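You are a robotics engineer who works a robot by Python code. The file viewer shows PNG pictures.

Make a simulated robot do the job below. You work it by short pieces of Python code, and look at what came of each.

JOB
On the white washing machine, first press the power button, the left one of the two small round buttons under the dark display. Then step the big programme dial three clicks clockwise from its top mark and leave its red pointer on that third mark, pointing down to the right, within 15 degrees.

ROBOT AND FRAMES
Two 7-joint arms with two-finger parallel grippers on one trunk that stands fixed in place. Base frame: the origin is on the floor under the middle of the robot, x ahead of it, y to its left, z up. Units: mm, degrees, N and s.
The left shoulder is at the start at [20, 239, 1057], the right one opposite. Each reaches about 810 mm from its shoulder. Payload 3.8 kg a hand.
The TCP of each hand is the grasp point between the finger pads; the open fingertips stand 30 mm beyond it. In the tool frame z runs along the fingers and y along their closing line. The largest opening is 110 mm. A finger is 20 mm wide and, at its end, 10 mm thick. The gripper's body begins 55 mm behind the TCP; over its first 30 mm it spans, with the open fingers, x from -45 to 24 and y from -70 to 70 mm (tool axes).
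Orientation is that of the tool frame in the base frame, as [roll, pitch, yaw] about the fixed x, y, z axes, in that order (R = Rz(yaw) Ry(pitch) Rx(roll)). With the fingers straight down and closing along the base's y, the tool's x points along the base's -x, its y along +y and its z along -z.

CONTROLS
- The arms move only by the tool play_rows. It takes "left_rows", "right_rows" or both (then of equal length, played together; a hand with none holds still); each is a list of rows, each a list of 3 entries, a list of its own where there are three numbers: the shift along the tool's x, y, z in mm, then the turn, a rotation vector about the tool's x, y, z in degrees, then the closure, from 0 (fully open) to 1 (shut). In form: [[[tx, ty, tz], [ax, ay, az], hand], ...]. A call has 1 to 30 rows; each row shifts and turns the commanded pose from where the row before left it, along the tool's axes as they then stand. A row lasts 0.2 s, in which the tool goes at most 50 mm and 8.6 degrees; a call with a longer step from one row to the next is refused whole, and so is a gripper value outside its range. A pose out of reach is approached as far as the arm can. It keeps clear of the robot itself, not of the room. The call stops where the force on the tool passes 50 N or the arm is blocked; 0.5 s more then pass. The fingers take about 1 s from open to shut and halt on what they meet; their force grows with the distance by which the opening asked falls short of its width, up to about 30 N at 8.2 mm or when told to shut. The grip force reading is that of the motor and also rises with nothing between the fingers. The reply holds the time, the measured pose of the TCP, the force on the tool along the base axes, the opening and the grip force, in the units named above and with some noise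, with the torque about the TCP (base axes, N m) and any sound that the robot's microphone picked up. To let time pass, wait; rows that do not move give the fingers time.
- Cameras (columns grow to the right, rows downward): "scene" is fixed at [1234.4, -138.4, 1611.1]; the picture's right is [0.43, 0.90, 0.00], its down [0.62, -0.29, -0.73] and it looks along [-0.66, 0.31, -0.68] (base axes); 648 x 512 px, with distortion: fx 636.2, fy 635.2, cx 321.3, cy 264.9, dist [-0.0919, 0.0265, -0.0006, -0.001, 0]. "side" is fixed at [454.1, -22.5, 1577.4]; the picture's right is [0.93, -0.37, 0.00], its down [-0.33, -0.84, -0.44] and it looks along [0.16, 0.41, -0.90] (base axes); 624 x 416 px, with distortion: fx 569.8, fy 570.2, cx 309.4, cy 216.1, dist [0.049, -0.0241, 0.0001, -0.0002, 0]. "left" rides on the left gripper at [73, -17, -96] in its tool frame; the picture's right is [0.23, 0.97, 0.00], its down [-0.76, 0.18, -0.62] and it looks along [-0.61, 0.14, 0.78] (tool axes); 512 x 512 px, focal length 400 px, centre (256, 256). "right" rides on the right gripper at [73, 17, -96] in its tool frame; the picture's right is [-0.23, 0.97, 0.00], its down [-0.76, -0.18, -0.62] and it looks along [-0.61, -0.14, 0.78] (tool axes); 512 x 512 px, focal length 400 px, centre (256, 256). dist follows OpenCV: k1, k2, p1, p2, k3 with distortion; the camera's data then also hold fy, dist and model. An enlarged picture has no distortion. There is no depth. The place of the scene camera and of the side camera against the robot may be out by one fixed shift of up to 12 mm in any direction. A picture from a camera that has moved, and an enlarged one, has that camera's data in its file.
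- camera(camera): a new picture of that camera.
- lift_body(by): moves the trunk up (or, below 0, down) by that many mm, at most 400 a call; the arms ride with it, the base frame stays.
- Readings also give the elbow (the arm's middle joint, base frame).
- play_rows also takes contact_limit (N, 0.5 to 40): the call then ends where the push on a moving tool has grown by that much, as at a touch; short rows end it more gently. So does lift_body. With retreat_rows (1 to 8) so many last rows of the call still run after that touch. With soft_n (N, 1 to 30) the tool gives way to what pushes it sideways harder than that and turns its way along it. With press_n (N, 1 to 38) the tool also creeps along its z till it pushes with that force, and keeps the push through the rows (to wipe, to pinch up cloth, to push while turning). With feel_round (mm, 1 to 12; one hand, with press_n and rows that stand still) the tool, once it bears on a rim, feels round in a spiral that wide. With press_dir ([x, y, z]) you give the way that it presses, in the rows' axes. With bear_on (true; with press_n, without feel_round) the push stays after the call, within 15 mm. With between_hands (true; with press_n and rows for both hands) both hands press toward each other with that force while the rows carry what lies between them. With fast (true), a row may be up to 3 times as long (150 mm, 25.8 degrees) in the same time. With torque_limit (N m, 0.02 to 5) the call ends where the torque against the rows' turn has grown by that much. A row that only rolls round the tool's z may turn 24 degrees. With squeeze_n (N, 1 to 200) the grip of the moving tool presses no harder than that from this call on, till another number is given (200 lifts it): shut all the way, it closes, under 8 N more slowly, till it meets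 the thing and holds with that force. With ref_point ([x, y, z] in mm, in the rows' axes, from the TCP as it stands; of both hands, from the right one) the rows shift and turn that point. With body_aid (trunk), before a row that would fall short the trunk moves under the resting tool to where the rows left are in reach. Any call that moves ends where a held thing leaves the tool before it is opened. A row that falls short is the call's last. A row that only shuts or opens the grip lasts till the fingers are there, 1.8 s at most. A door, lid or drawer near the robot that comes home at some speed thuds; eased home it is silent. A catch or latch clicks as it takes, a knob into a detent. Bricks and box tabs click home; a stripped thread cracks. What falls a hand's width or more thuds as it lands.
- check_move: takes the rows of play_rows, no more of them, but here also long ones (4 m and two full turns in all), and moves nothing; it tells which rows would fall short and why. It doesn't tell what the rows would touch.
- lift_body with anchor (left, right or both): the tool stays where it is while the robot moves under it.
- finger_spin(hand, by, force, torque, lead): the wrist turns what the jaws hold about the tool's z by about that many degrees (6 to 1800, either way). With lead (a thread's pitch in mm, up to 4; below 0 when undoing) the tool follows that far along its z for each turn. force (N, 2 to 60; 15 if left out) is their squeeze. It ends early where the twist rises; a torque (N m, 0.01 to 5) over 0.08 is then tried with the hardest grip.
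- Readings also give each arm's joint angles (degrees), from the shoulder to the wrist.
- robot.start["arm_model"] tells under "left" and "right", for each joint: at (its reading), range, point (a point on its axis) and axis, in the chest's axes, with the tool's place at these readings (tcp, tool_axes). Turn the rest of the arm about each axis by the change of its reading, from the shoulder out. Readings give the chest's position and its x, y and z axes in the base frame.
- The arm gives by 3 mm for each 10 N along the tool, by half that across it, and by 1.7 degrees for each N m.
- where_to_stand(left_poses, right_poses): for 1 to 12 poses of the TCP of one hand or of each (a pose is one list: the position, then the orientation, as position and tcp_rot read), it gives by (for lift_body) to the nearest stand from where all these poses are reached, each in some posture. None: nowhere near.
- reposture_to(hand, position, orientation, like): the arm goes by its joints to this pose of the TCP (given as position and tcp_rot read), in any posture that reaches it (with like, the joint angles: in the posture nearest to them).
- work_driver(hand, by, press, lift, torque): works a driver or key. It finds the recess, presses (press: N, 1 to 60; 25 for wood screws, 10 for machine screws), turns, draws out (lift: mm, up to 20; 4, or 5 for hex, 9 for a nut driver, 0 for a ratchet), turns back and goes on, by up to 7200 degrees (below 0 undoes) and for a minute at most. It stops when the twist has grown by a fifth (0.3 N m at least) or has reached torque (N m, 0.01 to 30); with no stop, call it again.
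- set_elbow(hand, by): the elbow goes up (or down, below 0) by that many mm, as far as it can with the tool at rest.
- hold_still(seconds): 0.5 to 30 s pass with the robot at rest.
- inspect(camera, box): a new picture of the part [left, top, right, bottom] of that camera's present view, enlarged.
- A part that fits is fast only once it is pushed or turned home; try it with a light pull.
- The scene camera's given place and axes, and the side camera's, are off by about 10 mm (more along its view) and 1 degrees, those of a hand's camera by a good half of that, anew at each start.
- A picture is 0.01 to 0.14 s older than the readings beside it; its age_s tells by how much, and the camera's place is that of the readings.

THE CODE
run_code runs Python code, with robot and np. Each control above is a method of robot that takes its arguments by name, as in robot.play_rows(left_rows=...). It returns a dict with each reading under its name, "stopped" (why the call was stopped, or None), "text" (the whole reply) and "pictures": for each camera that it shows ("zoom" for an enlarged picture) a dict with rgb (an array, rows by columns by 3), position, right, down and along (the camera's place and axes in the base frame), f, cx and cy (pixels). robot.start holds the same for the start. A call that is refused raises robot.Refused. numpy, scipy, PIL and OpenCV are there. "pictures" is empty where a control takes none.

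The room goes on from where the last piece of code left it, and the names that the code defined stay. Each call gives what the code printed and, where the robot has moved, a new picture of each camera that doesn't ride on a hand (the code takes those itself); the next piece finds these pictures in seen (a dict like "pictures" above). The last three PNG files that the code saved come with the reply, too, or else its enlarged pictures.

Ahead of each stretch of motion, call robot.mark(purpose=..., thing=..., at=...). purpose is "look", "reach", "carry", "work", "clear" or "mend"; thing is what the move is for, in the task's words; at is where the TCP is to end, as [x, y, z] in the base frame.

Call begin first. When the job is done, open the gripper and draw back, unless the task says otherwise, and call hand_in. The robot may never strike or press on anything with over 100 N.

Request:
begin()

```text
The code runs in /workdir/runs/start0.
time: 0.0
left_position: [374.2, 398.0, 1016.5]
left_tcp_rot: [-180.0, 0.1, -179.9]
left_ft_force: [-0.1, 0.2, 0.3]
left_moment: [0.03, 0.02, 0.0]
left_finger_gap: 110.0
left_grasp_force: 0.0
left_joint angles: [-17.1, 121.0, 23.8, 106.9, 119.4, -85.1, 26.8]
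left_elbow: [97.3, 507.4, 1217.9]
right_position: [484.9, -41.0, 974.7]
right_tcp_rot: [180.0, 0.0, 179.9]
right_ft_force: [-0.3, -0.7, 0.1]
right_moment: [-0.03, 0.0, 0.02]
right_finger_gap: 109.6
right_grasp_force: 0.1
right_joint angles: [95.8, 14.5, -78.9, 78.9, -86.8, 103.4, -114.6]
right_elbow: [337.0, -289.4, 1095.9]
trunk travel left (down, up): [-153.0, 417.0]
chest position: [0.4, 0.2, 1057.8]
chest axes: [[1.0, 0.0002, 0.0], [-0.0002, 1.0, 0.0], [0.0, 0.0, 1.0]]
at 0 s; pictures: scene, side
```

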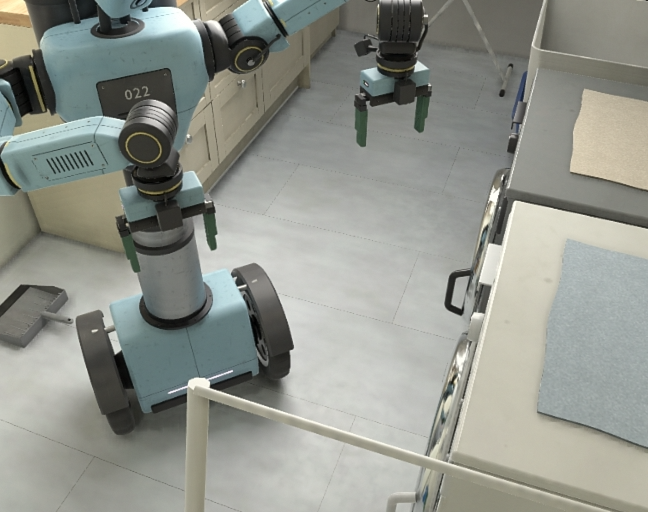

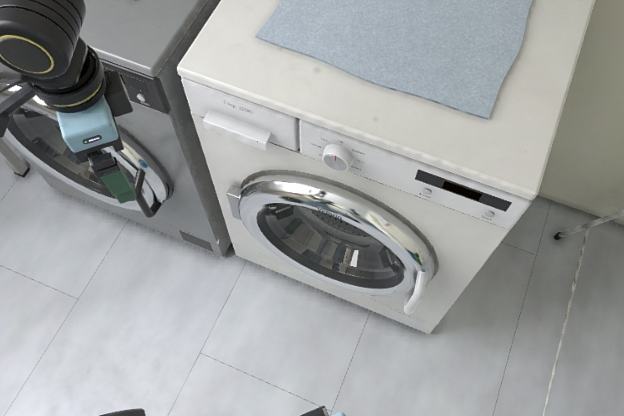

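```python
import json
from PIL import Image
print(robot.start.keys())
print(robot.start['arm_model'])
for k,v in robot.start['pictures'].items():
    print(k,{a:b for a,b in v.items() if a!='rgb'})
r=robot.inspect(camera='side',box=[290,110,394,214]); Z1=r['pictures']['zoom']; print(r['text'],{a:b for a,b in Z1.items() if a!='rgb'},Z1['rgb'].shape)
r=robot.inspect(camera='side',box=[400,140,530,240]); Z2=r['pictures']['zoom']
r=robot.inspect(camera='scene',box=[400,180,600,480]); Z3=r['pictures']['zoom']
```

```text
dict_keys(['stopped', 'text', 'time', 'left_position', 'left_tcp_rot', 'left_ft_force', 'left_moment', 'left_finger_gap', 'left_grasp_force', 'left_joint angles', 'left_elbow', 'right_position', 'right_tcp_rot', 'right_ft_force', 'right_moment', 'right_finger_gap', 'right_grasp_force', 'right_joint angles', 'right_elbow', 'trunk travel left (down, up)', 'chest position', 'chest axes', 'pictures', 'arm_model'])
{'left': {'at': [-17.08, 121.02, 23.78, 106.94, 119.37, -85.13, 26.82], 'range': [[-66.0, 170.0], [-23.0, 147.0], [-147.0, 147.0], [2.0, 144.0], [-164.0, 164.0], [-115.0, 115.0], [-172.0, 172.0]], 'point': [[20.0, 169.8, 0.0], [20.0, 238.8, 0.0], [34.6, 321.7, 47.6], [97.7, 508.9, 160.6], [195.1, 488.7, 167.0], [375.2, 397.9, 149.9], [375.2, 397.9, 94.9]], 'axis': [[0.0, -1.0, 0.0], [0.9559, 0.0, -0.2938], [-0.1514, -0.857, -0.4926], [0.1551, 0.4716, -0.8681], [-0.8897, 0.4485, 0.0848], [-0.4502, -0.8929, -0.0005], [-0.0004, -0.0004, 1.0]], 'slides': [False, False, False, False, False, False, False], 'tcp': [375.2, 398.0, -40.1], 'tool_axes': [[-1.0, -0.0011, -0.0004], [-0.0011, 1.0, 0.0004], [0.0004, 0.0004, -1.0]]}, 'right': {'at': [95.8, 14.52, -78.91, 78.94, -86.77, 103.36, -114.59], 'range': [[-66.0, 170.0], [-23.0, 147.0], [-147.0, 147.0], [2.0,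 144.0], [-164.0, 164.0], [-115.0, 115.0], [-172.0, 172.0]], 'point': [[20.0, -169.8, 0.0], [20.0, -238.8, 0.0], [113.1, -263.1, 9.5], [337.2, -291.6, 37.9], [402.5, -220.0, 61.6], [484.6, -41.1, 108.3], [484.6, -41.1, 53.3]], 'axis': [[0.0, -1.0, 0.0], [0.1011, 0.0, -0.9949], [0.9631, -0.2508, 0.0979], [-0.1472, -0.1862, 0.9714], [0.4059, 0.8843, 0.231], [-0.9088, 0.4171, 0.0002], [-0.0002, 0.0, -1.0]], 'slides': [False, False, False, False, False, False, False], 'tcp': [484.6, -41.1, -81.7], 'tool_axes': [[-1.0, 0.001, 0.0002], [0.001, 1.0, 0.0], [-0.0002, 0.0, -1.0]]}}
scene {'position': array([1234.4, -138.4, 1611.1]), 'right': array([0.4256, 0.9049, 0.    ]), 'down': array([ 0.6183, -0.2908, -0.7301]), 'along': array([-0.6607,  0.3108, -0.6833]), 'f': 636.2, 'cx': 321.3, 'cy': 264.9, 'fy': 635.2, 'dist': array([-0.0919,  0.0265, -0.0006, -0.001 ,  0.    ]), 'model': 'radial', 'age_s': 0.046}
right {'position': array([ 412. ,  -25.7, 1071.1]), 'right': array([2.274e-01, 9.739e-01, 7.000e-04]), 'down': array([ 0.761 , -0.1782,  0.6238]), 'along': array([ 0.6075, -0.1413, -0.7816]), 'f': 399.7, 'cx': 256.0, 'cy': 256.0, 'age_s': 0.029}
left {'position': array([ 301.3,  380. , 1112.9]), 'right': array([-0.2285,  0.9736, -0.0013]), 'down': array([0.7608, 0.1794, 0.6238]), 'along': array([ 0.6074,  0.1416, -0.7817]), 'f': 399.7, 'cx': 256.0, 'cy': 256.0, 'age_s': 0.027}
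side {'position': array([ 454.1,  -22.5, 1577.4]), 'right': array([ 0.9285, -0.3713,  0.    ]), 'down': array([-0.3341, -0.8355, -0.4362]), 'along': array([ 0.162 ,  0.405 , -0.8998]), 'f': 569.8, 'cx': 309.4, 'cy': 216.1, 'fy': 570.2, 'dist': array([ 0.049 , -0.0241,  0.0001, -0.0002,  0.    ]), 'model': 'radial', 'age_s': 0.03}
3.99 times; it has an f, cx and cy of its own {'position': array([ 454.1,  -22.5, 1577.4]), 'right': array([ 0.9285, -0.3713,  0.    ]), 'down': array([-0.3341, -0.8355, -0.4362]), 'along': array([ 0.162 ,  0.405 , -0.8998]), 'f': 2272.4, 'cx': 182.1, 'cy': 422.1, 'age_s': 0.03} (414, 624, 3)
at 0 s; pictures: 002_zoom.png, 003_zoom.png, 004_zoom.png
```

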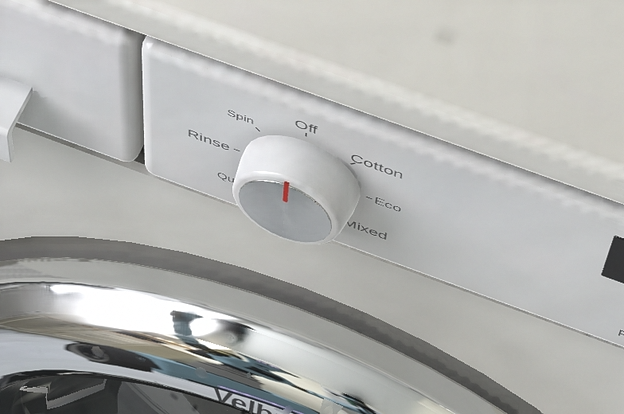

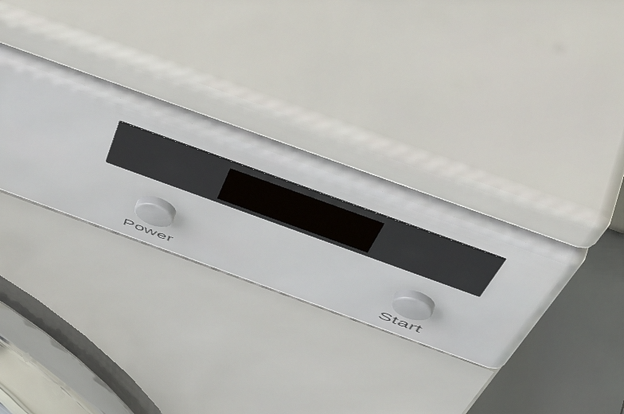

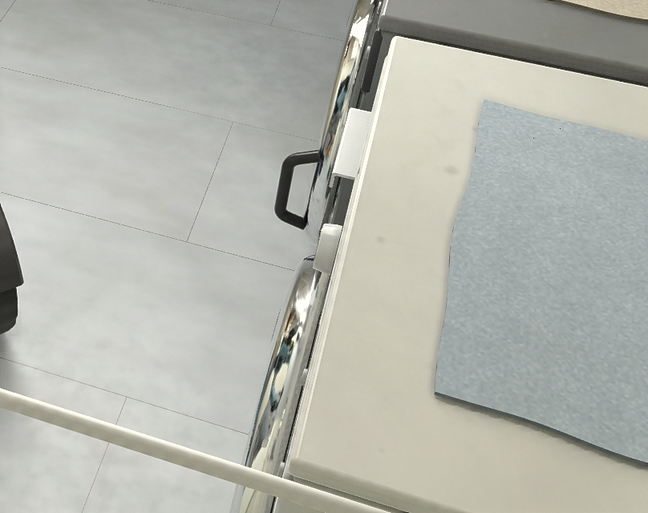

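```python
import cv2
from scipy.spatial.transform import Rotation as Rot
def ray(c,u,v):
    if 'dist' in c:
        K=np.array([[c['f'],0,c['cx']],[0,c.get('fy',c['f']),c['cy']],[0,0,1]])
        x,y=cv2.undistortPoints(np.array([[[u,v]]],float),K,np.array(c['dist'])).ravel()
    else:
        x,y=(u-c['cx'])/c['f'],(v-c['cy'])/c['f']
    d=x*np.array(c['right'])+y*np.array(c['down'])+np.array(c['along'])
    return np.array(c['position'],float),d/np.linalg.norm(d)
def tri(*rs):
    A=np.zeros((3,3));b=np.zeros(3)
    for o,d in rs:
        M=np.eye(3)-np.outer(d,d);A+=M;b+=M@o
    p=np.linalg.solve(A,b)
    return p,[float(np.linalg.norm(np.cross(p-o,d))) for o,d in rs]
def plane(r,p0,n):
    o,d=r; n=np.array(n,float); return o+d*((np.array(p0)-o)@n)/(d@n)
def proj(c,p):
    q=np.array(p)-c['position']; x,y,z=q@c['right'],q@c['down'],q@c['along']
    return np.array([c['cx']+c['f']*x/z,c['cy']+c['f']*y/z])
S=robot.start['pictures']['side'];C=robot.start['pictures']['scene']
print('corner left',tri(ray(S,179,68),ray(C,515,202)))
print('cloth FL',tri(ray(S,257,37),ray(C,567,239)))
print('cloth FR',tri(ray(S,489,118),ray(C,538,412)))
print('corner right',tri(ray(S,535,193),ray(C,450,453)))
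for h in ('left','right'):
    Image.fromarray(robot.camera(camera=h)['pictures'][h]['rgb']).resize((900,900),Image.LANCZOS).save(h+'.png')
Image.fromarray(S['rgb']).resize((1248,832),Image.LANCZOS).save('side.png')
```

```text
corner left (array([488.89355963, 639.37002238, 841.07607066]), [1.5401799206264266, 1.5401799206266853])
cloth FL (array([628.23516185, 650.26478138, 847.39470268]), [2.4464860117648892, 2.446486011764873])
cloth FR (array([905.70884236, 359.08424714, 846.59263442]), [0.556030528195179, 0.55603052819531])
corner right (array([903.21343077, 216.12621111, 841.58730367]), [5.188164079456001, 5.188164079455976])
at 0 s; pictures: left.png, right.png, side.png
```

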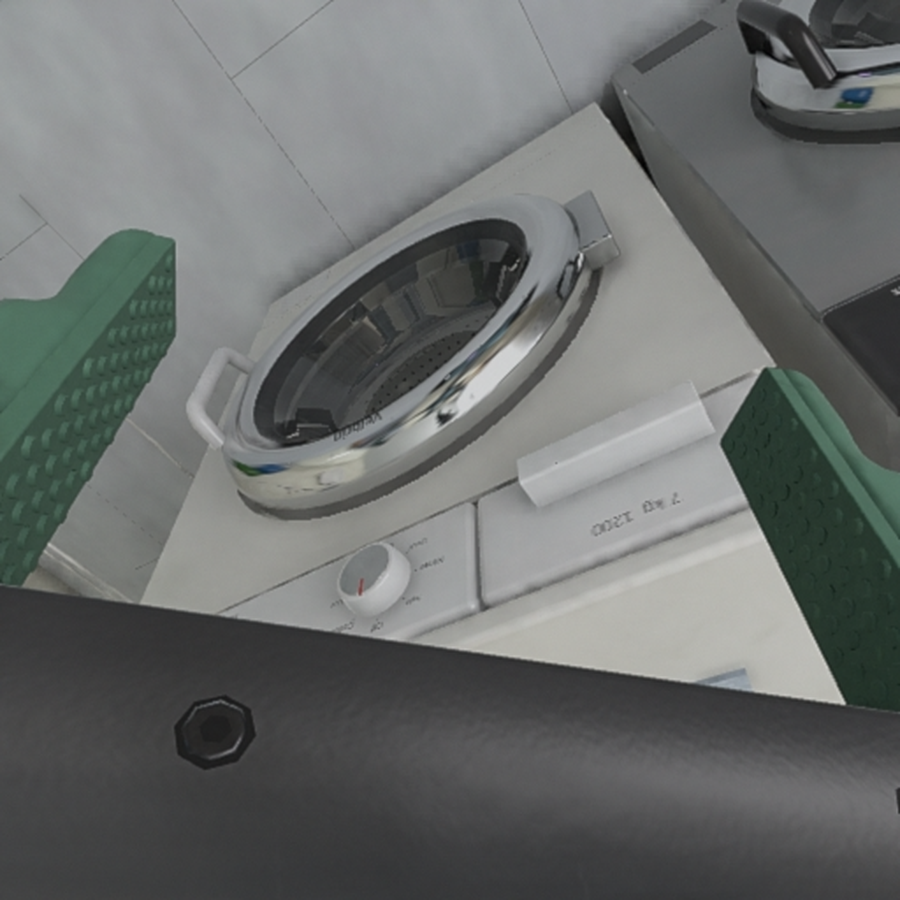

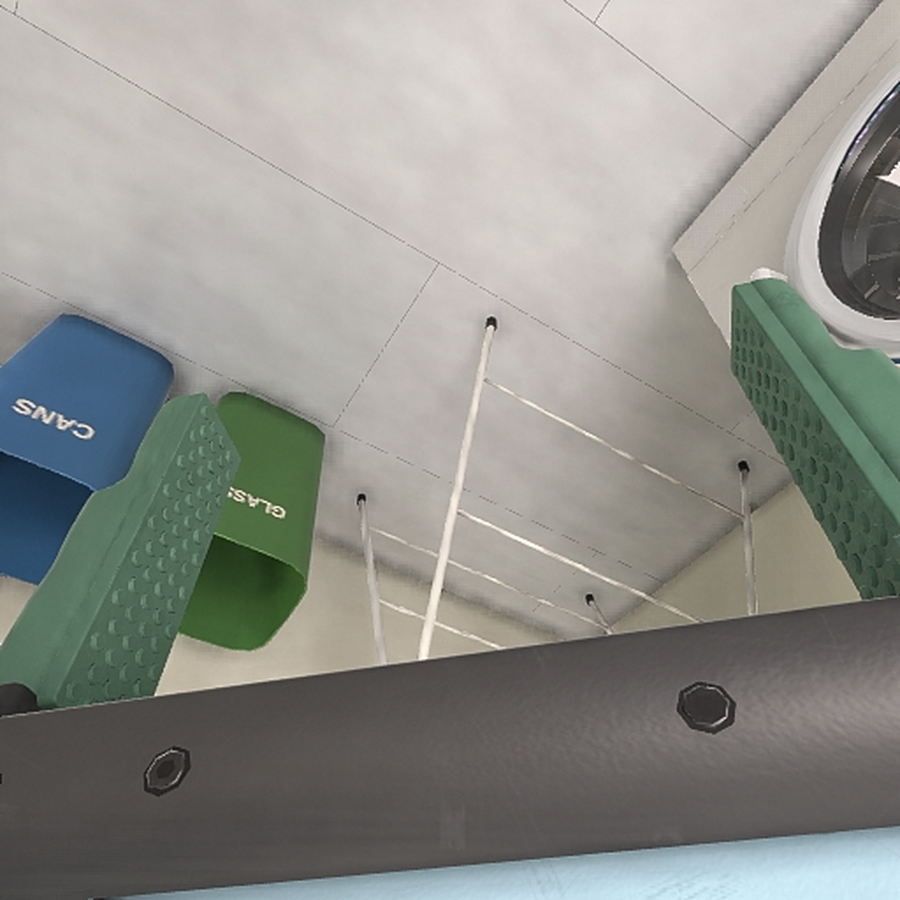

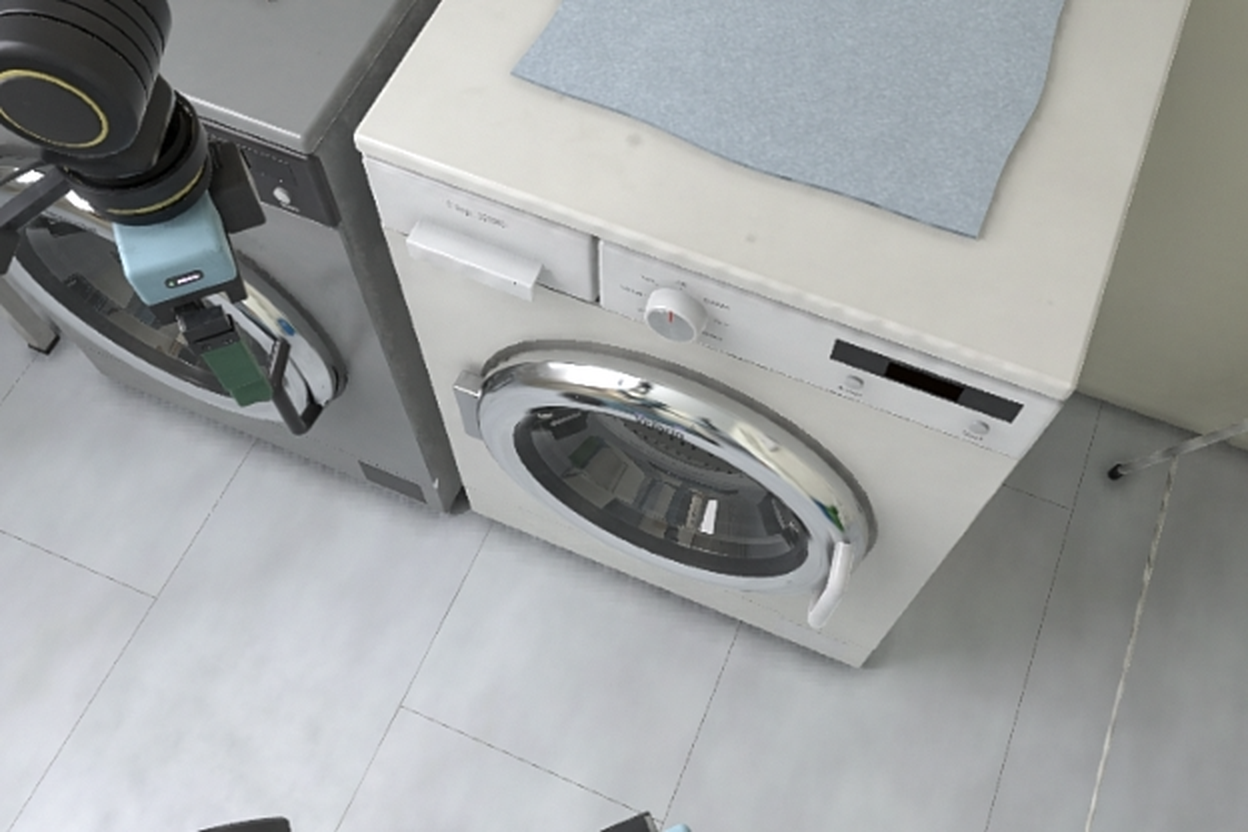

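```python
L0=robot.inspect(camera='left',box=[160,270,290,400])['pictures']['zoom']
Z4=robot.inspect(camera='scene',box=[440,290,520,360])['pictures']['zoom']
Z5=robot.inspect(camera='side',box=[160,50,330,163])['pictures']['zoom']
```

```text
at 0 s; pictures: 007_zoom.png, 008_zoom.png, 009_zoom.png
```

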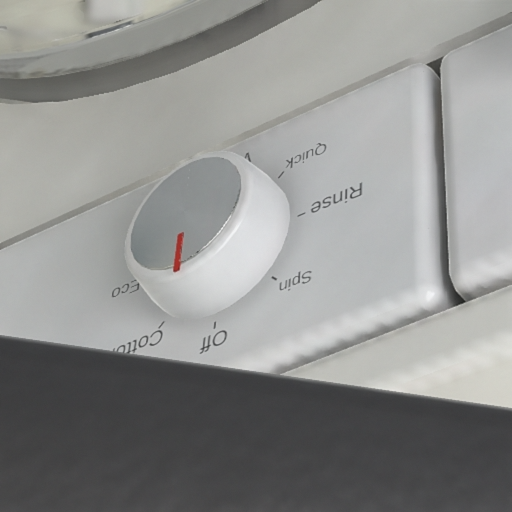

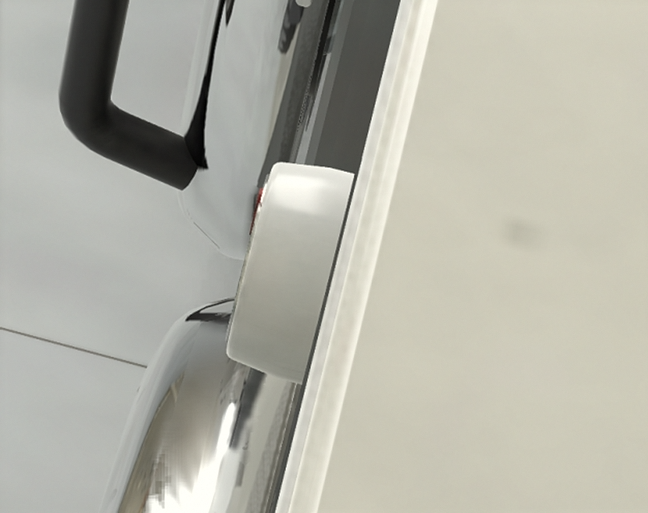

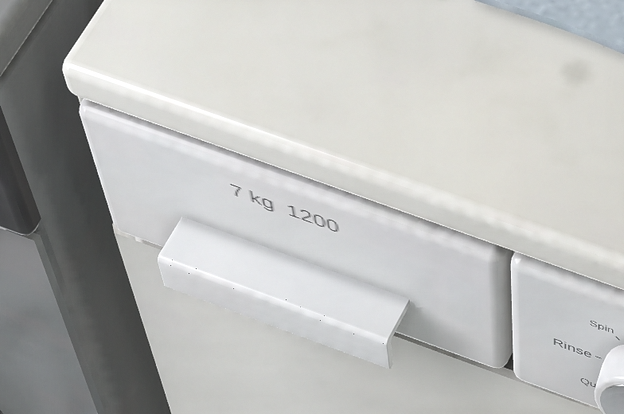

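```python
np.set_printoptions(precision=1,suppress=True)
print('red outer',tri(ray(Z1,286.5,182),ray(L0,176,271)), tri(ray(Z1,286.5,182),ray(L0,176,271),ray(Z4,261,190)))
print('red inner',tri(ray(Z1,285.5,201),ray(L0,181,233)))
print('face centre',tri(ray(Z1,285.5,211),ray(L0,186,213)))
print('Off tick',tri(ray(Z1,306,134),ray(L0,215,325)))
print('Spin tick',tri(ray(Z1,258,128.5),ray(L0,274,278)))
print('Rinse tick',tri(ray(Z1,237,149.5),ray(L0,301,214)))
Lf=robot.start['pictures']['left']
s=512/900
print('handle L back',tri(ray(Z5,183,216),ray(Lf,714*s,432*s)))
print('handle R back',tri(ray(Z5,410,300),ray(Lf,538*s,507*s)))
# top edge direction by a horizontal plane
for c,a,b in ((S,(179,68),(533,192)),(C,(515,203),(451,450)),(Z2,(120,121),(506,259))):
    A=plane(ray(c,*a),[0,0,845],[0,0,1]);B=plane(ray(c,*b),[0,0,845],[0,0,1]);print(A,B,np.degrees(np.arctan2(*(B-A)[[1,0]])))
A=plane(ray(Lf,596*s,102*s),[0,0,10],[0,0,1]);B=plane(ray(Lf,272*s,303*s),[0,0,10],[0,0,1]);print(A,B,np.degrees(np.arctan2(*(B-A)[[1,0]])))
A=plane(ray(Lf,760*s,370*s),[0,0,730],[0,0,1]);B=plane(ray(Lf,220*s,612*s),[0,0,730],[0,0,1]);print(A,B,np.degrees(np.arctan2(*(B-A)[[1,0]])))
```

```text
red outer (array([669.5, 405. , 810.6]), [0.16254427501657645, 0.16254427501645813]) (array([676.2, 408.4, 802.5]), [4.516373433555361, 3.475535424540336, 3.3487808756179755])
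red inner (array([669.8, 405.1, 795.9]), [0.230093021751773, 0.23009302175160584])
face centre (array([670.5, 405.8, 787. ]), [0.07743953748798434, 0.07743953748824876])
Off tick (array([683.8, 419.5, 816.7]), [0.012984428796959595, 0.012984428797072952])
Spin tick (array([669.6, 434.2, 807.6]), [0.1072139371226478, 0.10721393712248983])
Rinse tick (array([663.5, 440.4, 786.5]), [0.2049977146973385, 0.204997714697315])
handle L back (array([516.2, 595. , 770.8]), [0.40629319172909967, 0.40629319172924])
handle R back (array([598.6, 509. , 773.4]), [0.1434349213068959, 0.14343492130695604])
[488.5 633.8 845. ] [901.1 222.9 845. ] -44.884760471113495
[494.5 635.5 845. ] [901.7 212.7 845. ] -46.07919015536528
[764.5 318.9 845. ] [864.5 219.  845. ] -44.98997807572676
[486.4 637.9  10. ] [913.4 207.5  10. ] -45.21928013208177
[489.7 627.1 730. ] [816.5 298.5 730. ] -45.17178396916402
at 0 s; pictures: none, as the robot has not moved
```

```python
th=np.radians(44.7); n=np.array([np.cos(th),np.sin(th),0]); rt=np.array([np.sin(th),-np.cos(th),0]); up=np.array([0,0,1.])
P0=np.array([683.8,419.8,786.5])
def loc(p): q=p-P0; return np.array([q@rt,q@up,q@n])
for nm,c,uv,off in (('power',Z2,(154,213),-5),('start',Z2,(413,306),-5),('powerL',Z2,(134,207),-5),('powerR',Z2,(174,219),-5),('dispTL',Z2,(120,121),0),('dispBL',Z2,(106,161),0),('dispTR',Z2,(506,259),0),('dialL',Z1,(233,190),-19),('dialR',Z1,(339,227),-19),('cotton',Z1,(355,164),0),('eco',Z1,(370,198),0),('doortop',Z1,(300,290),0)):
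    p=plane(ray(c,*uv),P0+off*n,n);print(nm,p,loc(p))
def frame(z,x):
    z=np.array(z,float);z/=np.linalg.norm(z);x=np.array(x,float);x=x-z*(x@z);x/=np.linalg.norm(x);return np.c_[x,np.cross(z,x),z]
def rpy(R): return Rot.from_matrix(R).as_euler('xyz',degrees=True)
def Rm(e): return Rot.from_euler('xyz',e,degrees=True).as_matrix()
def Rz(a): return Rot.from_euler('z',a,degrees=True).as_matrix()
PB=plane(ray(Z2,154,213),P0-5*n,n); PD=P0-20*n
for h in ('left','right'):
  for roll in (-135,-90,-45,0,45,90,135,180):
    R=frame(n,up)@Rz(roll)
    a=robot.where_to_stand(**{h+'_poses':[list(PB-30*n)+list(rpy(R))]})
    b=robot.where_to_stand(**{h+'_poses':[list(PD-15*n)+list(rpy(R))]})
    print(h,roll,a['text'],'|',b['text'])
```

```text
power [786.8 308.6 777.9] [151.4  -8.6  -5. ]
start [858.4 236.2 779.6] [253.3  -6.9  -5. ]
powerL [781.2 314.2 776.9] [143.6  -9.6  -5. ]
powerR [792.3 303.1 778.9] [159.3  -7.6  -5. ]
dispTL [773.7 329.  823.4] [127.8  36.9  -0. ]
dispBL [773.6 329.1 793.4] [127.6   6.9   0. ]
dispTR [875.9 225.7 824.7] [273.   38.2   0. ]
dialL [654.4 422.5 787.8] [-22.6   1.3 -19. ]
dialR [686.9 389.7 789.5] [ 23.6   3.  -19. ]
cotton [699.  404.4 807.8] [21.7 21.3 -0. ]
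eco [704.7 398.7 787.2] [29.7  0.7  0. ]
doortop [686.5 417.1 692.3] [  3.8 -94.2   0. ]
left -135 by: None | by: -100.0
left -90 by: None | by: -100.0
left -45 by: None | by: -100.0
solution.py:74: UserWarning: Gimbal lock detected. Setting third angle to zero since it is not possible to uniquely determine all angles.
left 0 by: None | by: -100.0
left 45 by: None | by: -100.0
left 90 by: None | by: -100.0
left 135 by: None | by: -100.0
left 180 by: None | by: -100.0
right -135 by: None | by: None
right -90 by: None | by: None
right -45 by: None | by: None
right 0 by: None | by: None
right 45 by: None | by: None
right 90 by: None | by: None
right 135 by: None | by: None
right 180 by: None | by: None
at 0 s; pictures: scene, side
```

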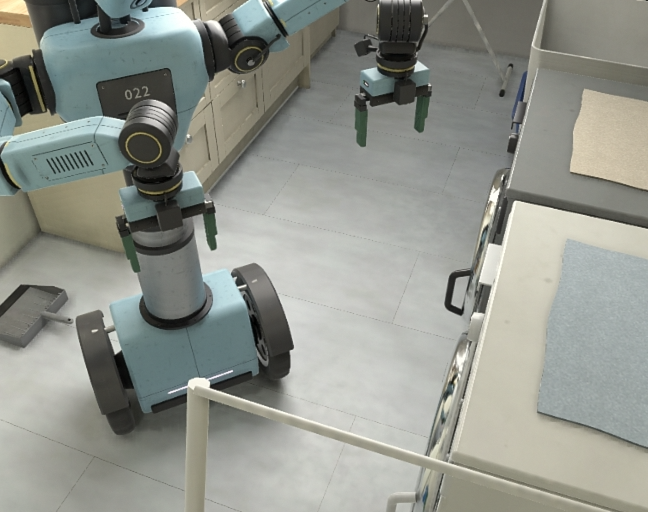

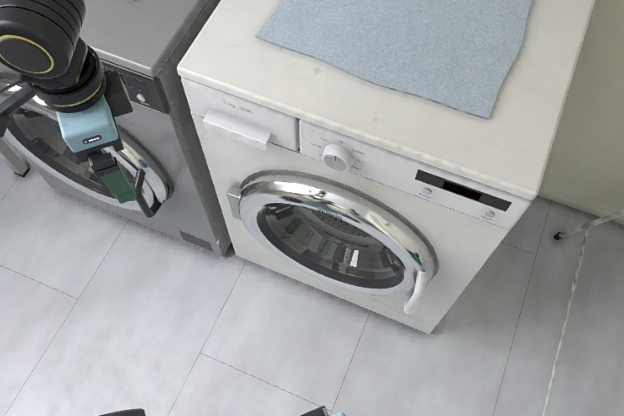

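```python
import warnings; warnings.filterwarnings('ignore')
from scipy.optimize import least_squares
AM=robot.start['arm_model']['left']
def fk(q,chest):
    R=np.eye(3);t=np.zeros(3);pts=[]
    for i in range(7):
        a=np.array(AM['axis'][i]);p=np.array(AM['point'][i]);pts.append(R@p+t+chest)
        Ri=Rot.from_rotvec(a/np.linalg.norm(a)*np.radians(q[i]-AM['at'][i])).as_matrix()
        t=t+R@(p-Ri@p);R=R@Ri
    return R@np.array(AM['tcp'])+t+chest,R@np.array(AM['tool_axes']).T,np.array(pts)
lo,hi=np.array(AM['range']).T
def ik(p,R,q0,chest):
    def f(q):
        a,B,_=fk(q,chest);return np.r_[a-p,3*np.degrees(Rot.from_matrix(B@R.T).as_rotvec()),0.02*(q-q0)]
    s=least_squares(f,np.clip(q0,lo+.1,hi-.1),bounds=(lo,hi));return s.x,np.linalg.norm(s.fun[:6])
def dirv(yaw,dn): y,d=np.radians([yaw,dn]);return np.array([np.cos(y)*np.cos(d),np.sin(y)*np.cos(d),-np.sin(d)])
chest=np.array([0.4,0.2,907.8])
for yaw,dn in ((40,0),(35,0),(32,0),(30,0),(25,0),(35,5),(32,5),(30,8),(44.7,15)):
    z=dirv(yaw,dn);R=frame(z,-up);p=PB+8*n-30*z
    q=np.array(AM['at']);p0,R0,_=fk(q,chest)
    rv=Rot.from_matrix(R0.T@R).as_rotvec()
    for s in np.linspace(0,1,15)[1:]:
        q,e=ik(p0+(p-p0)*s,R0@Rot.from_rotvec(rv*s).as_matrix(),q,chest)
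    pts=fk(q,chest)[2]
    print(yaw,dn,robot.where_to_stand(left_poses=[list(p)+list(rpy(R))])['text'],q,round(e,1),pts[3],np.linalg.norm(pts[5]-pts[1]).round())
Rr=robot.start['pictures']['right']
print('rack foot',plane(ray(Rr,491*512/900,322*512/900),[0,0,0],up))
print('rack top',plane(ray(C,198,385),[0,0,950],up),plane(ray(C,198,385),[0,0,1100],up),plane(ray(C,198,385),[0,0,800],up))
a=robot.inspect(camera='left',box=[0,110,130,240]);FA=a['pictures']['zoom']
a=robot.inspect(camera='scene',box=[340,80,450,160]);FB=a['pictures']['zoom']
a=robot.inspect(camera='side',box=[70,130,170,220]);FC=a['pictures']['zoom']
```

```text
40 0 by: None [-66.  147.   40.2  83.3  18.3 -51.1 122.3] 119.4 [ 286.1  398.5 1001.3] 503.0
35 0 by: None [-66.  147.   39.1  82.9  15.5 -48.8 124. ] 109.9 [ 286.   398.9 1000.9] 504.0
32 0 by: None [-66.  147.   38.5  82.6  13.7 -47.4 125.2] 104.3 [ 286.   399.1 1000.6] 505.0
30 0 by: None [-66.  147.   38.   82.4  12.4 -46.4 126.1] 100.8 [ 285.9  399.3 1000.5] 506.0
25 0 by: None [-66.  147.   36.8  81.8   8.9 -43.9 128.7] 92.3 [ 285.8  399.7 1000. ] 508.0
35 5 by: None [-66.  147.   40.5  81.9  20.2 -47.1 120.9] 104.4 [ 286.1  398.5 1001.4] 507.0
32 5 by: None [-66.  147.   39.8  81.6  18.6 -45.6 121.8] 98.8 [ 286.1  398.7 1001.2] 508.0
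30 8 by: None [-66.  147.   40.1  80.8  20.5 -43.5 120.2] 92.3 [ 286.1  398.6 1001.3] 511.0
44.7 15 by: None [-66.  147.   44.9  80.2  34.5 -49.2 113.2] 115.1 [ 286.3  397.  1003.2] 512.0
rack foot [988.9 -87.9   0. ]
rack top [731.1 -74.9 950. ] [ 845.3  -89.3 1100. ] [616.9 -60.5 800. ]
at 0 s; pictures: scene, side, 052_zoom.png, 053_zoom.png, 054_zoom.png
```

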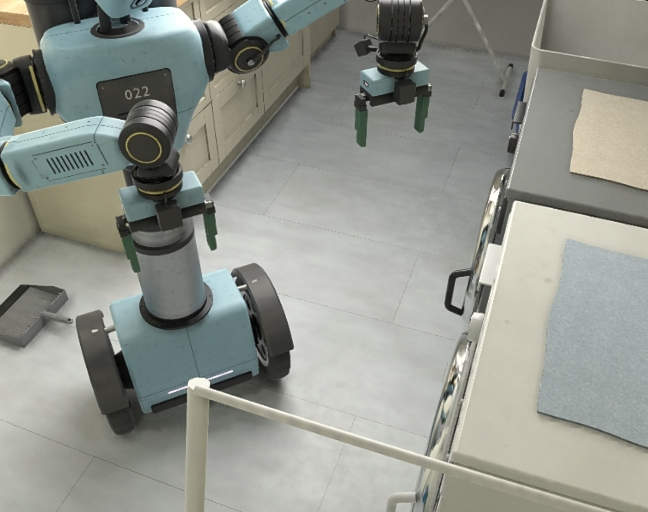

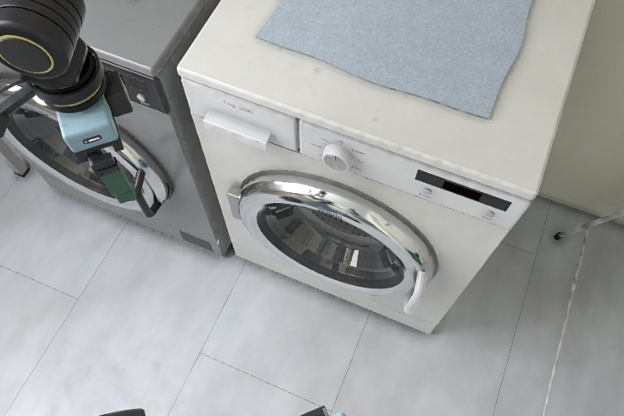

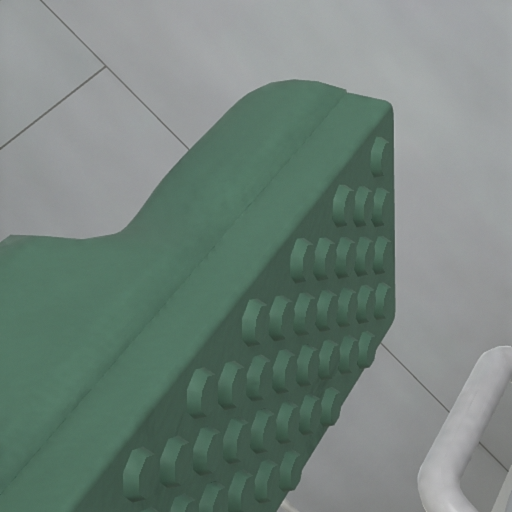

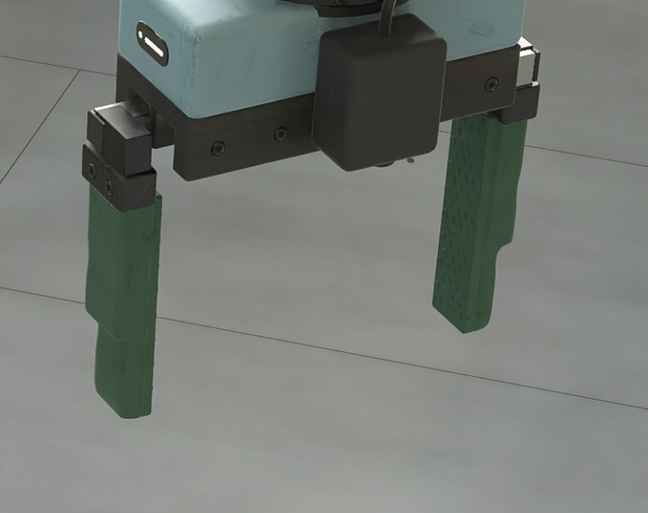

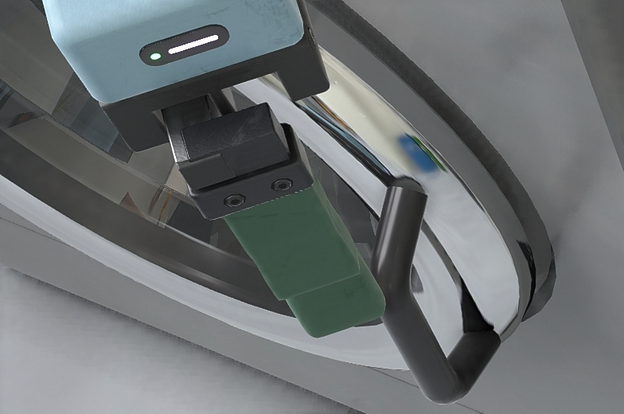

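```python
for j4 in (2,10,20,30,40,50):
    q=np.array(AM['at']);q[3]=j4;pts=fk(q,chest)[2];print(j4,np.linalg.norm(pts[5]-pts[1]).round(1))
p0=np.array(robot.start['left_position']);R0=Rm(robot.start['left_tcp_rot'])
def row(pa,Ra,pb,Rb,g): return [list(map(float,Ra.T@(pb-pa))),list(map(float,np.degrees(Rot.from_matrix(Ra.T@Rb).as_rotvec()))),float(g)]
for yaw,dn in ((44.7,0),(40,0),(35,0),(30,0),(25,0),(20,0),(30,8),(25,10)):
    z=dirv(yaw,dn);R=frame(z,-up);p=PB+8*n-30*z
    w=p-190*z
    print(yaw,dn,np.linalg.norm(w-[20.4,239,907.8]).round(),robot.where_to_stand(left_poses=[list(p+150*up)+list(rpy(R))])['text'])
    print('   ',robot.check_move(left_rows=[row(p0,R0,p,R,1)])['text'])
R=frame(n,-up);print(robot.check_move(left_rows=[row(p0,R0,PD-15*n,R,1)])['text'])
```

```text
2 620.9
10 622.8
20 620.8
30 614.2
40 602.9
50 587.0
44.7 0 634.0 by: None
    left hand would fall short: row 1 (row 1: joint 1, 2 at its end (1 is at the shoulder); short by 189.0 mm and 39.0 degrees; no clear posture reaches the last pose from here; with body_aid the robot looks for a place from which the rows are in reach)
40 0 621.0 by: None
    left hand would fall short: row 1 (row 1: joint 1, 2 at its end (1 is at the shoulder); short by 182.0 mm and 37.0 degrees; the last pose is in reach with the trunk moved by -150.0 mm; with body_aid the robot looks for a place from which the rows are in reach)
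35 0 608.0 by: None
    left hand would fall short: row 1 (row 1: joint 1, 2 at its end (1 is at the shoulder); short by 173.0 mm and 35.0 degrees; the last pose is in reach with the trunk moved by -100.0 mm; with body_aid the robot looks for a place from which the rows are in reach)
30 0 597.0 by: -100.0
    left hand would fall short: row 1 (row 1: joint 1, 2 at its end (1 is at the shoulder); short by 165.0 mm and 34.0 degrees; the last pose is in reach with the trunk moved by -100.0 mm; with body_aid the robot looks for a place from which the rows are in reach)
25 0 587.0 by: -100.0
    left hand would fall short: row 1 (row 1: joint 1, 2 at its end (1 is at the shoulder); short by 158.0 mm and 31.0 degrees; the last pose is in reach with the trunk moved by -50.0 mm; with body_aid the robot looks for a place from which the rows are in reach)
20 0 580.0 by: -100.0
    left hand would fall short: row 1 (row 1: joint 1, 2 at its end (1 is at the shoulder); short by 151.0 mm and 30.0 degrees; the last pose is in reach with the trunk moved by -50.0 mm; with body_aid the robot looks for a place from which the rows are in reach)
30 8 593.0 by: -100.0
    left hand would fall short: row 1 (row 1: joint 1, 2 at its end (1 is at the shoulder); short by 160.0 mm and 30.0 degrees; the last pose is in reach with the trunk moved by -50.0 mm; with body_aid the robot looks for a place from which the rows are in reach)
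25 10 583.0 by: -100.0
    left hand would fall short: row 1 (row 1: joint 1, 2 at its end (1 is at the shoulder); short by 152.0 mm and 27.0 degrees; the last pose is in reach with the trunk moved by -50.0 mm; with body_aid the robot looks for a place from which the rows are in reach)
left hand would fall short: row 1 (row 1: joint 1, 2 at its end (1 is at the shoulder); short by 95.0 mm and 26.0 degrees; another posture of the arm reaches the last pose; with body_aid the robot looks for a place from which the rows are in reach)
at 0 s; pictures: scene, side
```

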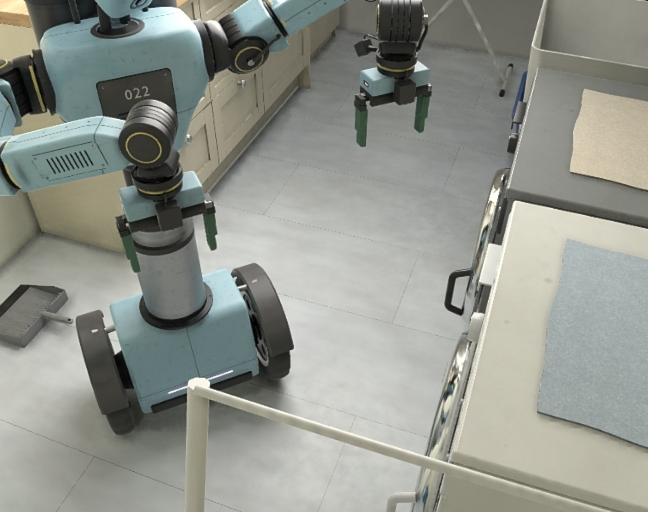

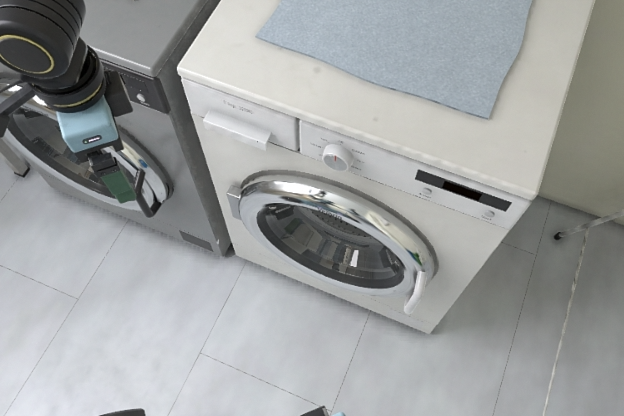

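```python
chest0=np.array([0.4,0.2,1057.8]);q0=np.array(AM['at'])
zb=dirv(31,3)
rng=np.random.default_rng(0)
def sim(qa,qb,ch):
    P=[];E=[]
    for s in np.linspace(0,1,41):
        p,R,pts=fk(qa+(qb-qa)*s,ch);P.append(p);E.append(pts[3])
    return np.array(P),np.array(E)
Rb=frame(zb,-up)
pS=PB-30*zb-110*zb
print('standoff',pS,loc(pS))
sols=[]
for i in range(150):
    q,e=ik(pS,Rb,rng.uniform(lo,hi),chest)
    if e<1 and all(np.abs(q-s).max()>12 for s in sols): sols.append(q)
out=[]
for q in sols:
    P,E=sim(q0,q,chest0);d=P[-1]-P[0];d/=np.linalg.norm(d)
    dev=np.linalg.norm(np.cross(P-P[0],d),axis=1).max();ln=np.linalg.norm(np.diff(P,axis=0),axis=1).sum()
    out.append((ln,dev,q,P[:,2].min(),P[:,1].min(),E[-1]))
for o in sorted(out,key=lambda o:o[0]): print(round(o[0]),round(o[1]),o[2],round(o[3]),round(o[4]),o[5])
```

```text
standoff [666.9 236.6 785.2] [ 118.3   -1.3 -140.8]
519 169 [ 68.8  27.  -77.4  82.1 164.   84.  -90.2] 915 237 [302.7 359.6 955.1]
524 176 [  54.2   20.9  -53.3   82.1  149.2   77.7 -104.9] 927 237 [282.  331.5 891.2]
524 177 [  46.8   14.   -38.9   82.1  140.1   71.5 -113.9] 929 237 [267.4 298.9 857.3]
526 177 [  39.1   -0.2  -18.    82.   126.8   58.9 -127. ] 928 237 [245.5 228.9 825.4]
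553 186 [  37.6  -23.    10.4   82.   110.3   37.  -142.8] 927 237 [225.6 118.  838.7]
816 303 [ 37.5  -6.4 -10.2  82.1 -58.  -53.2  48.3] 799 237 [238.3 197.9 822. ]
822 305 [ 37.6 -23.   10.5  82.  -69.7 -37.   37.2] 817 237 [225.7 118.  838.7]
822 301 [ 45.4  12.2 -35.8  82.1 -41.9 -69.9  64.1] 790 237 [264.1 290.1 851. ]
826 298 [ 54.4  21.  -53.6  82.1 -30.5 -77.8  75.3] 785 237 [282.4 332.2 892.1]
829 296 [ 61.6  24.9 -65.9  82.1 -23.  -81.5  82.8] 780 237 [293.5 350.  924.1]
832 293 [ 71.5  27.5 -81.6  82.1 -13.4 -84.6  92.3] 770 237 [305.9 361.6 966.9]
834 291 [ 79.5  27.7 -94.   82.   -5.8 -85.9  99.8] 759 237 [ 314.1  362.7 1001.2]
837 290 [  89.1   26.  -109.1   82.1    3.7  -86.1  109.3] 743 237 [ 322.3  355.  1043.2]
848 291 [  99.8   20.7 -127.1   82.    15.7  -84.   121.1] 719 237 [ 328.8  330.8 1092.8]
873 298 [ 107.3   13.6 -141.8   82.    26.1  -80.1  131.4] 696 237 [ 330.5  297.  1130.2]
1080 251 [ 100.    20.6 -127.5   82.1 -164.    84.   -58.6] 732 178 [ 328.9  330.1 1094. ]
1191 284 [ 108.    12.8 -143.2   82.1 -152.9   79.7  -47.6] 711 124 [ 330.5  293.  1133.5]
at 0 s; pictures: none, as the robot has not moved
```

```python
zb=dirv(33,0);Rb=frame(zb,up)
hp=np.array([[x,y,z] for x in(-10,10) for y in(-65,65) for z in(30,)]+[[x,y,z] for x in(-45,24) for y in(-70,70) for z in(-55,-120)]+[[95,-17,-96]])
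def clr(p,R):
    W=p+hp@R.T;l=np.array([loc(w) for w in W]);a=np.maximum(-l[:,2]-5,0);b=np.maximum(W[:,2]-855,0);return np.hypot(a,b).min()
for so in (80,100,120):
  pS=PB-(30+so)*zb
  for seed in ([54,21,-53,82,149,78,75],[46,14,-39,82,140,71,66],[40,0,-18,82,127,59,53]):
    q,e=ik(pS,Rb,np.array(seed,float),chest)
    P,E=sim(q0,q,chest0);d=P[-1]-P[0];d/=np.linalg.norm(d)
    c=[min(clr(*fk(q0+(q-q0)*s,ch)[:2]) for s in np.linspace(0,1,41)) for ch in (chest0,chest)]
    print(so,q,round(e,1),'dev',np.linalg.norm(np.cross(P-P[0],d),axis=1).max().round(),np.round(c))
    if so==100:
        qq=q;pa,Ra=pS,Rb
        for nm,pb_,Rb_ in (('press',PB-24*zb,Rb),('back',PB-80*zb,Rb),('predial',PD-60*n,frame(n,up)@Rz(-45)),('dial',PD-15*n,frame(n,up)@Rz(-45)),('turn',PD-15*n,frame(n,up)@Rz(90))):
            rv=Rot.from_matrix(Ra.T@Rb_).as_rotvec()
            for s in np.linspace(0,1,8)[1:]: qq,e=ik(pa+(pb_-pa)*s,Ra@Rot.from_rotvec(rv*s).as_matrix(),qq,chest)
            print('     ',nm,qq,round(e,1));pa,Ra=pb_,Rb_
print(P[::4])
```

```text
80 [ 56.5  18.2 -54.4  71.1 144.8  72.8  80.5] 0.0 dev 196.0 [28.  0.]
80 [ 50.   12.3 -39.9  71.1 135.1  66.9  73. ] 0.0 dev 199.0 [23.  0.]
80 [ 43.4   0.6 -19.1  71.1 120.7  55.4  62.9] 0.0 dev 202.0 [16.  0.]
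100 [ 54.9  18.7 -54.6  76.  144.5  76.3  79.2] 0.0 dev 189.0 [34.  0.]
      press [ 66.6  11.4 -54.9  40.  142.7  54.4  90.1] 0.0
      back [ 59.3  16.8 -54.3  62.6 144.9  67.2  82.8] 0.0
      predial [ 43.5  27.6 -37.6  88.1 140.1  79.  116. ] 0.0
      dial [ 47.4  27.6 -37.   78.3 141.3  71.8 118.5] 0.0
      turn [ 65.1  38.5 -71.1  78.3 160.4  81.6   1.3] 0.0
100 [ 47.9  12.5 -40.2  76.  134.8  69.9  71.3] 0.0 dev 190.0 [36.  0.]
      press [ 63.    8.1 -40.5  40.  132.   50.9  85.3] 0.0
      back [ 53.6  11.6 -39.7  62.6 135.1  62.   75.9] 0.0
      predial [ 37.5  18.1 -23.   88.1 131.   70.7 107.3] 0.0
      dial [ 42.1  19.1 -22.1  78.3 132.2  64.6 110.3] 0.0
      turn [ 56.   34.7 -54.9  78.3 151.6  78.   -7. ] 0.0
100 [ 40.6  -0.  -19.6  76.  120.6  57.6  60.8] 0.0 dev 191.0 [28.  0.]
      press [ 59.4   2.  -19.7  40.  115.5  44.5  79.5] 0.0
      back [ 47.9   1.5 -18.7  62.6 120.3  52.   66.8] 0.0
      predial [ 33.7   2.3  -4.1  88.1 119.   56.3  96.1] 0.0
      dial [ 39.    5.1  -2.5  78.3 119.7  52.1  99.7] 0.0
      turn [ 45.2  24.7 -31.4  78.3 137.9  69.4 -19.5] 0.0
120 [ 53.4  19.1 -55.   80.5 144.   79.7  78. ] 0.0 dev 183.0 [42.  0.]
120 [ 45.9  12.5 -40.6  80.5 134.2  72.8  69.9] 0.0 dev 183.0 [43.  0.]
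120 [ 38.1  -0.7 -20.4  80.5 120.2  59.6  59. ] 0.0 dev 181.0 [40.  0.]
[[ 375.6  398.2 1017.7]
 [ 414.4  414.7 1009.9]
 [ 453.9  434.3 1008.9]
 [ 490.8  456.7 1008.2]
 [ 524.2  477.2 1001.8]
 [ 555.2  488.5  986.8]
 [ 585.4  482.7  964.5]
 [ 614.8  454.   940.4]
 [ 640.9  399.9  922. ]
 [ 658.5  322.2  916.3]
 [ 661.   226.9  927.9]]
at 0 s; pictures: none, as the robot has not moved
```

```python
res=[]
pPre=PB-(30+45)*zb
for x in (500,540,580,620):
 for y in (200,240,280):
  for zz in (790,830,870):
   for dn in (0,20,40):
    for yaw in (10,33):
     R=frame(dirv(yaw,dn),up);p=np.array([x,y,zz],float)
     q,e=ik(p,R,np.array([42,14,-42,90,134,75,70.]),chest)
     if e>1 or abs(q[5])>105: continue
     F=[fk(q0+(q-q0)*s,chest0) for s in np.linspace(0,1,21)]
     P=np.array([f[0] for f in F]);d=P[-1]-P[0];d/=np.linalg.norm(d)
     c=min(clr(f[0],f[1]) for f in F)
     ln=np.linalg.norm(np.diff(P,axis=0),axis=1).sum()+np.linalg.norm(pPre-p)
     res.append((round(ln),round(c),round(np.linalg.norm(np.cross(P-P[0],d),axis=1).max()),x,y,zz,dn,yaw,q,F[-1][2][5]))
for r_ in sorted([r_ for r_ in res if r_[1]>85],key=lambda r:r[0])[:25]: print(*r_)
```

```text
453 128 74 580 280 790 0 10 [ 33.1  41.5 -38.1 113.3 157.2  58.7  67.3] [392.9 247.  939.9]
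456 107 90 620 280 790 0 10 [ 38.   37.7 -39.1 103.9 157.6  54.1  66.9] [432.9 247.  939.9]
458 151 63 540 280 790 0 10 [ 28.1  45.2 -37.  122.1 156.3  63.   68.3] [352.9 247.  939.9]
467 156 80 580 280 830 0 10 [ 37.2  41.6 -36.5 115.7 163.4  62.1  62.2] [392.9 247.  979.9]
469 138 94 620 280 830 0 10 [ 41.8  38.  -37.9 106.3 163.5  57.4  61.7] [432.9 247.  979.9]
472 175 57 500 280 790 0 10 [ 23.1  48.9 -36.1 130.2 154.8  67.1  69.7] [312.9 247.  939.9]
473 176 70 540 280 830 0 10 [ 32.5  45.1 -35.1 124.6 162.8  66.5  63. ] [352.9 247.  979.9]
480 142 83 580 240 790 0 10 [ 34.6  35.3 -40.5 113.  154.1  62.7  65. ] [392.9 207.  939.9]
483 166 70 540 240 790 0 10 [ 30.2  38.4 -40.1 121.7 153.1  67.2  65. ] [352.9 207.  939.9]
484 119 100 620 240 790 0 10 [ 39.1  32.1 -41.  103.7 154.6  57.9  65.2] [432.9 207.  939.9]
490 199 65 500 280 830 0 10 [ 27.7  48.6 -33.7 132.9 161.9  70.8  64.1] [312.9 247.  979.9]
491 170 87 580 240 830 0 10 [ 38.6  35.2 -38.8 115.4 159.7  66.2  60. ] [392.9 207.  979.9]
495 188 61 500 240 790 0 10 [ 25.7  41.3 -40.  129.9 151.4  71.5  65.3] [312.9 207.  939.9]
495 188 76 540 240 830 0 10 [ 34.5  38.  -38.2 124.2 159.   71.   59.9] [352.9 207.  979.9]
496 146 103 620 240 830 0 10 [ 42.8  32.1 -39.6 106.  160.   61.2  60.2] [432.9 207.  979.9]
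503 138 101 540 280 790 0 33 [ 30.7  27.6 -36.9 114.9 138.4  84.2  61.5] [380.6 176.5 939.9]
506 114 117 580 280 790 0 33 [ 35.3  25.1 -37.1 105.8 139.3  79.9  63.3] [420.6 176.6 939.9]
508 202 69 500 240 830 0 10 [ 30.4  40.6 -37.7 132.6 157.8  75.6  59.9] [312.9 207.  979.9]
510 159 90 500 280 790 0 33 [ 26.2  29.8 -36.9 123.4 136.9  88.2  60. ] [340.6 176.5 939.9]
512 155 104 540 280 830 0 33 [ 34.9  27.  -35.4 117.3 141.9  87.1  56.1] [380.6 176.5 979.9]
513 132 118 580 280 830 0 33 [ 39.2  24.8 -35.8 108.1 142.7  82.5  58. ] [420.6 176.5 979.9]
519 88 136 620 280 790 0 33 [ 40.1  22.4 -37.5  95.8 139.6  75.3  65.4] [460.6 176.6 939.9]
522 174 94 500 280 830 0 33 [ 30.8  29.  -35.3 125.9 140.5  91.4  54.2] [340.6 176.5 979.9]
524 185 96 580 240 870 0 10 [ 39.8  30.4 -31.9 116.8 164.   68.4  49.7] [ 392.9  207.  1019.9]
525 148 95 580 200 790 0 10 [ 36.1  29.2 -43.  111.8 150.7  66.1  63.3] [392.9 167.  939.9]
at 0 s; pictures: none, as the robot has not moved
```

```python
Rw=frame(dirv(12,1),up);pw=np.array([595,275,938.])
qw,e=ik(pw,Rw,np.array([30,28,-24,108,146,55,60.]),chest0)
F=[fk(q0+(qw-q0)*s,chest0) for s in np.linspace(0,1,31)]
cl=min(clr(f[0],f[1]) for f in F);print(qw,e,cl,clr(pw-150*up,Rw),rpy(Rw))
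assert cl>90 and np.allclose(Rm(rpy(Rw)),Rw,atol=1e-3)
robot.mark(purpose='reach',thing='power button',at=[float(v) for v in pw-150*up])
r=robot.reposture_to(hand='left',position=pw.tolist(),orientation=rpy(Rw).tolist(),like=qw.tolist());print(r['text'])
if r['stopped'] is None and np.linalg.norm(np.array(r['left_position'])-pw)<10:
    r=robot.lift_body(by=max(-150,r['trunk travel left (down, up)'][0]+2));print(r['text'])
    H1=robot.camera(camera='left')['pictures']['left'];Image.fromarray(H1['rgb']).resize((1024,1024),Image.LANCZOS).save('left.png')
```

```text
[ 29.1  30.1 -27.7 109.7 156.2  56.2  54.9] 0.003360462231607239 119.82299865900802 99.4665830606384 [-180.  -89.   12.]
time: 3.9
left_position: [594.1, 274.6, 937.8]
left_tcp_rot: [-171.2, -88.9, 3.2]
left_ft_force: [0.5, 0.5, -0.1]
left_moment: [-0.02, 0.01, 0.02]
left_finger_gap: 110.0
left_grasp_force: 0.0
left_joint angles: [71.7, 51.5, -87.7, 109.7, 163.7, 70.9, 97.3]
left_elbow: [235.1, 472.3, 987.6]
right_position: [484.9, -41.0, 974.8]
right_tcp_rot: [180.0, 0.0, 179.9]
right_ft_force: [0.0, -0.8, -0.6]
right_moment: [0.01, 0.02, 0.01]
right_finger_gap: 109.6
right_grasp_force: 0.0
right_joint angles: [95.8, 14.5, -78.9, 78.9, -86.8, 103.3, -114.6]
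right_elbow: [337.0, -289.4, 1095.9]
trunk travel left (down, up): [-153.0, 417.0]
chest position: [0.3, 0.2, 1058.1]
chest axes: [[1.0, 0.0, 0.0001], [0.0, 1.0, 0.0], [-0.0001, 0.0, 1.0]]
time: 6.5
left_position: [596.1, 275.8, 789.4]
left_tcp_rot: [-168.9, -88.8, 0.8]
left_ft_force: [-0.7, 0.5, -0.9]
left_moment: [0.0, 0.0, 0.04]
left_finger_gap: 110.0
left_grasp_force: 0.1
left_joint angles: [72.1, 51.6, -88.0, 109.7, 163.9, 70.9, 97.4]
left_elbow: [231.8, 470.7, 836.9]
right_position: [484.9, -41.5, 825.6]
right_tcp_rot: [180.0, 0.0, 179.9]
right_ft_force: [0.5, 0.7, 0.0]
right_moment: [0.0, -0.03, -0.01]
right_finger_gap: 109.6
right_grasp_force: 0.0
right_joint angles: [95.9, 14.5, -79.1, 79.0, -86.7, 103.3, -114.6]
right_elbow: [338.5, -292.1, 947.6]
trunk travel left (down, up): [-3.0, 567.0]
chest position: [0.7, 0.9, 906.9]
chest axes: [[1.0, 0.0, 0.0], [0.0, 1.0, 0.0], [0.0, 0.0, 1.0]]
at 6 s; pictures: scene, side, left.png
```

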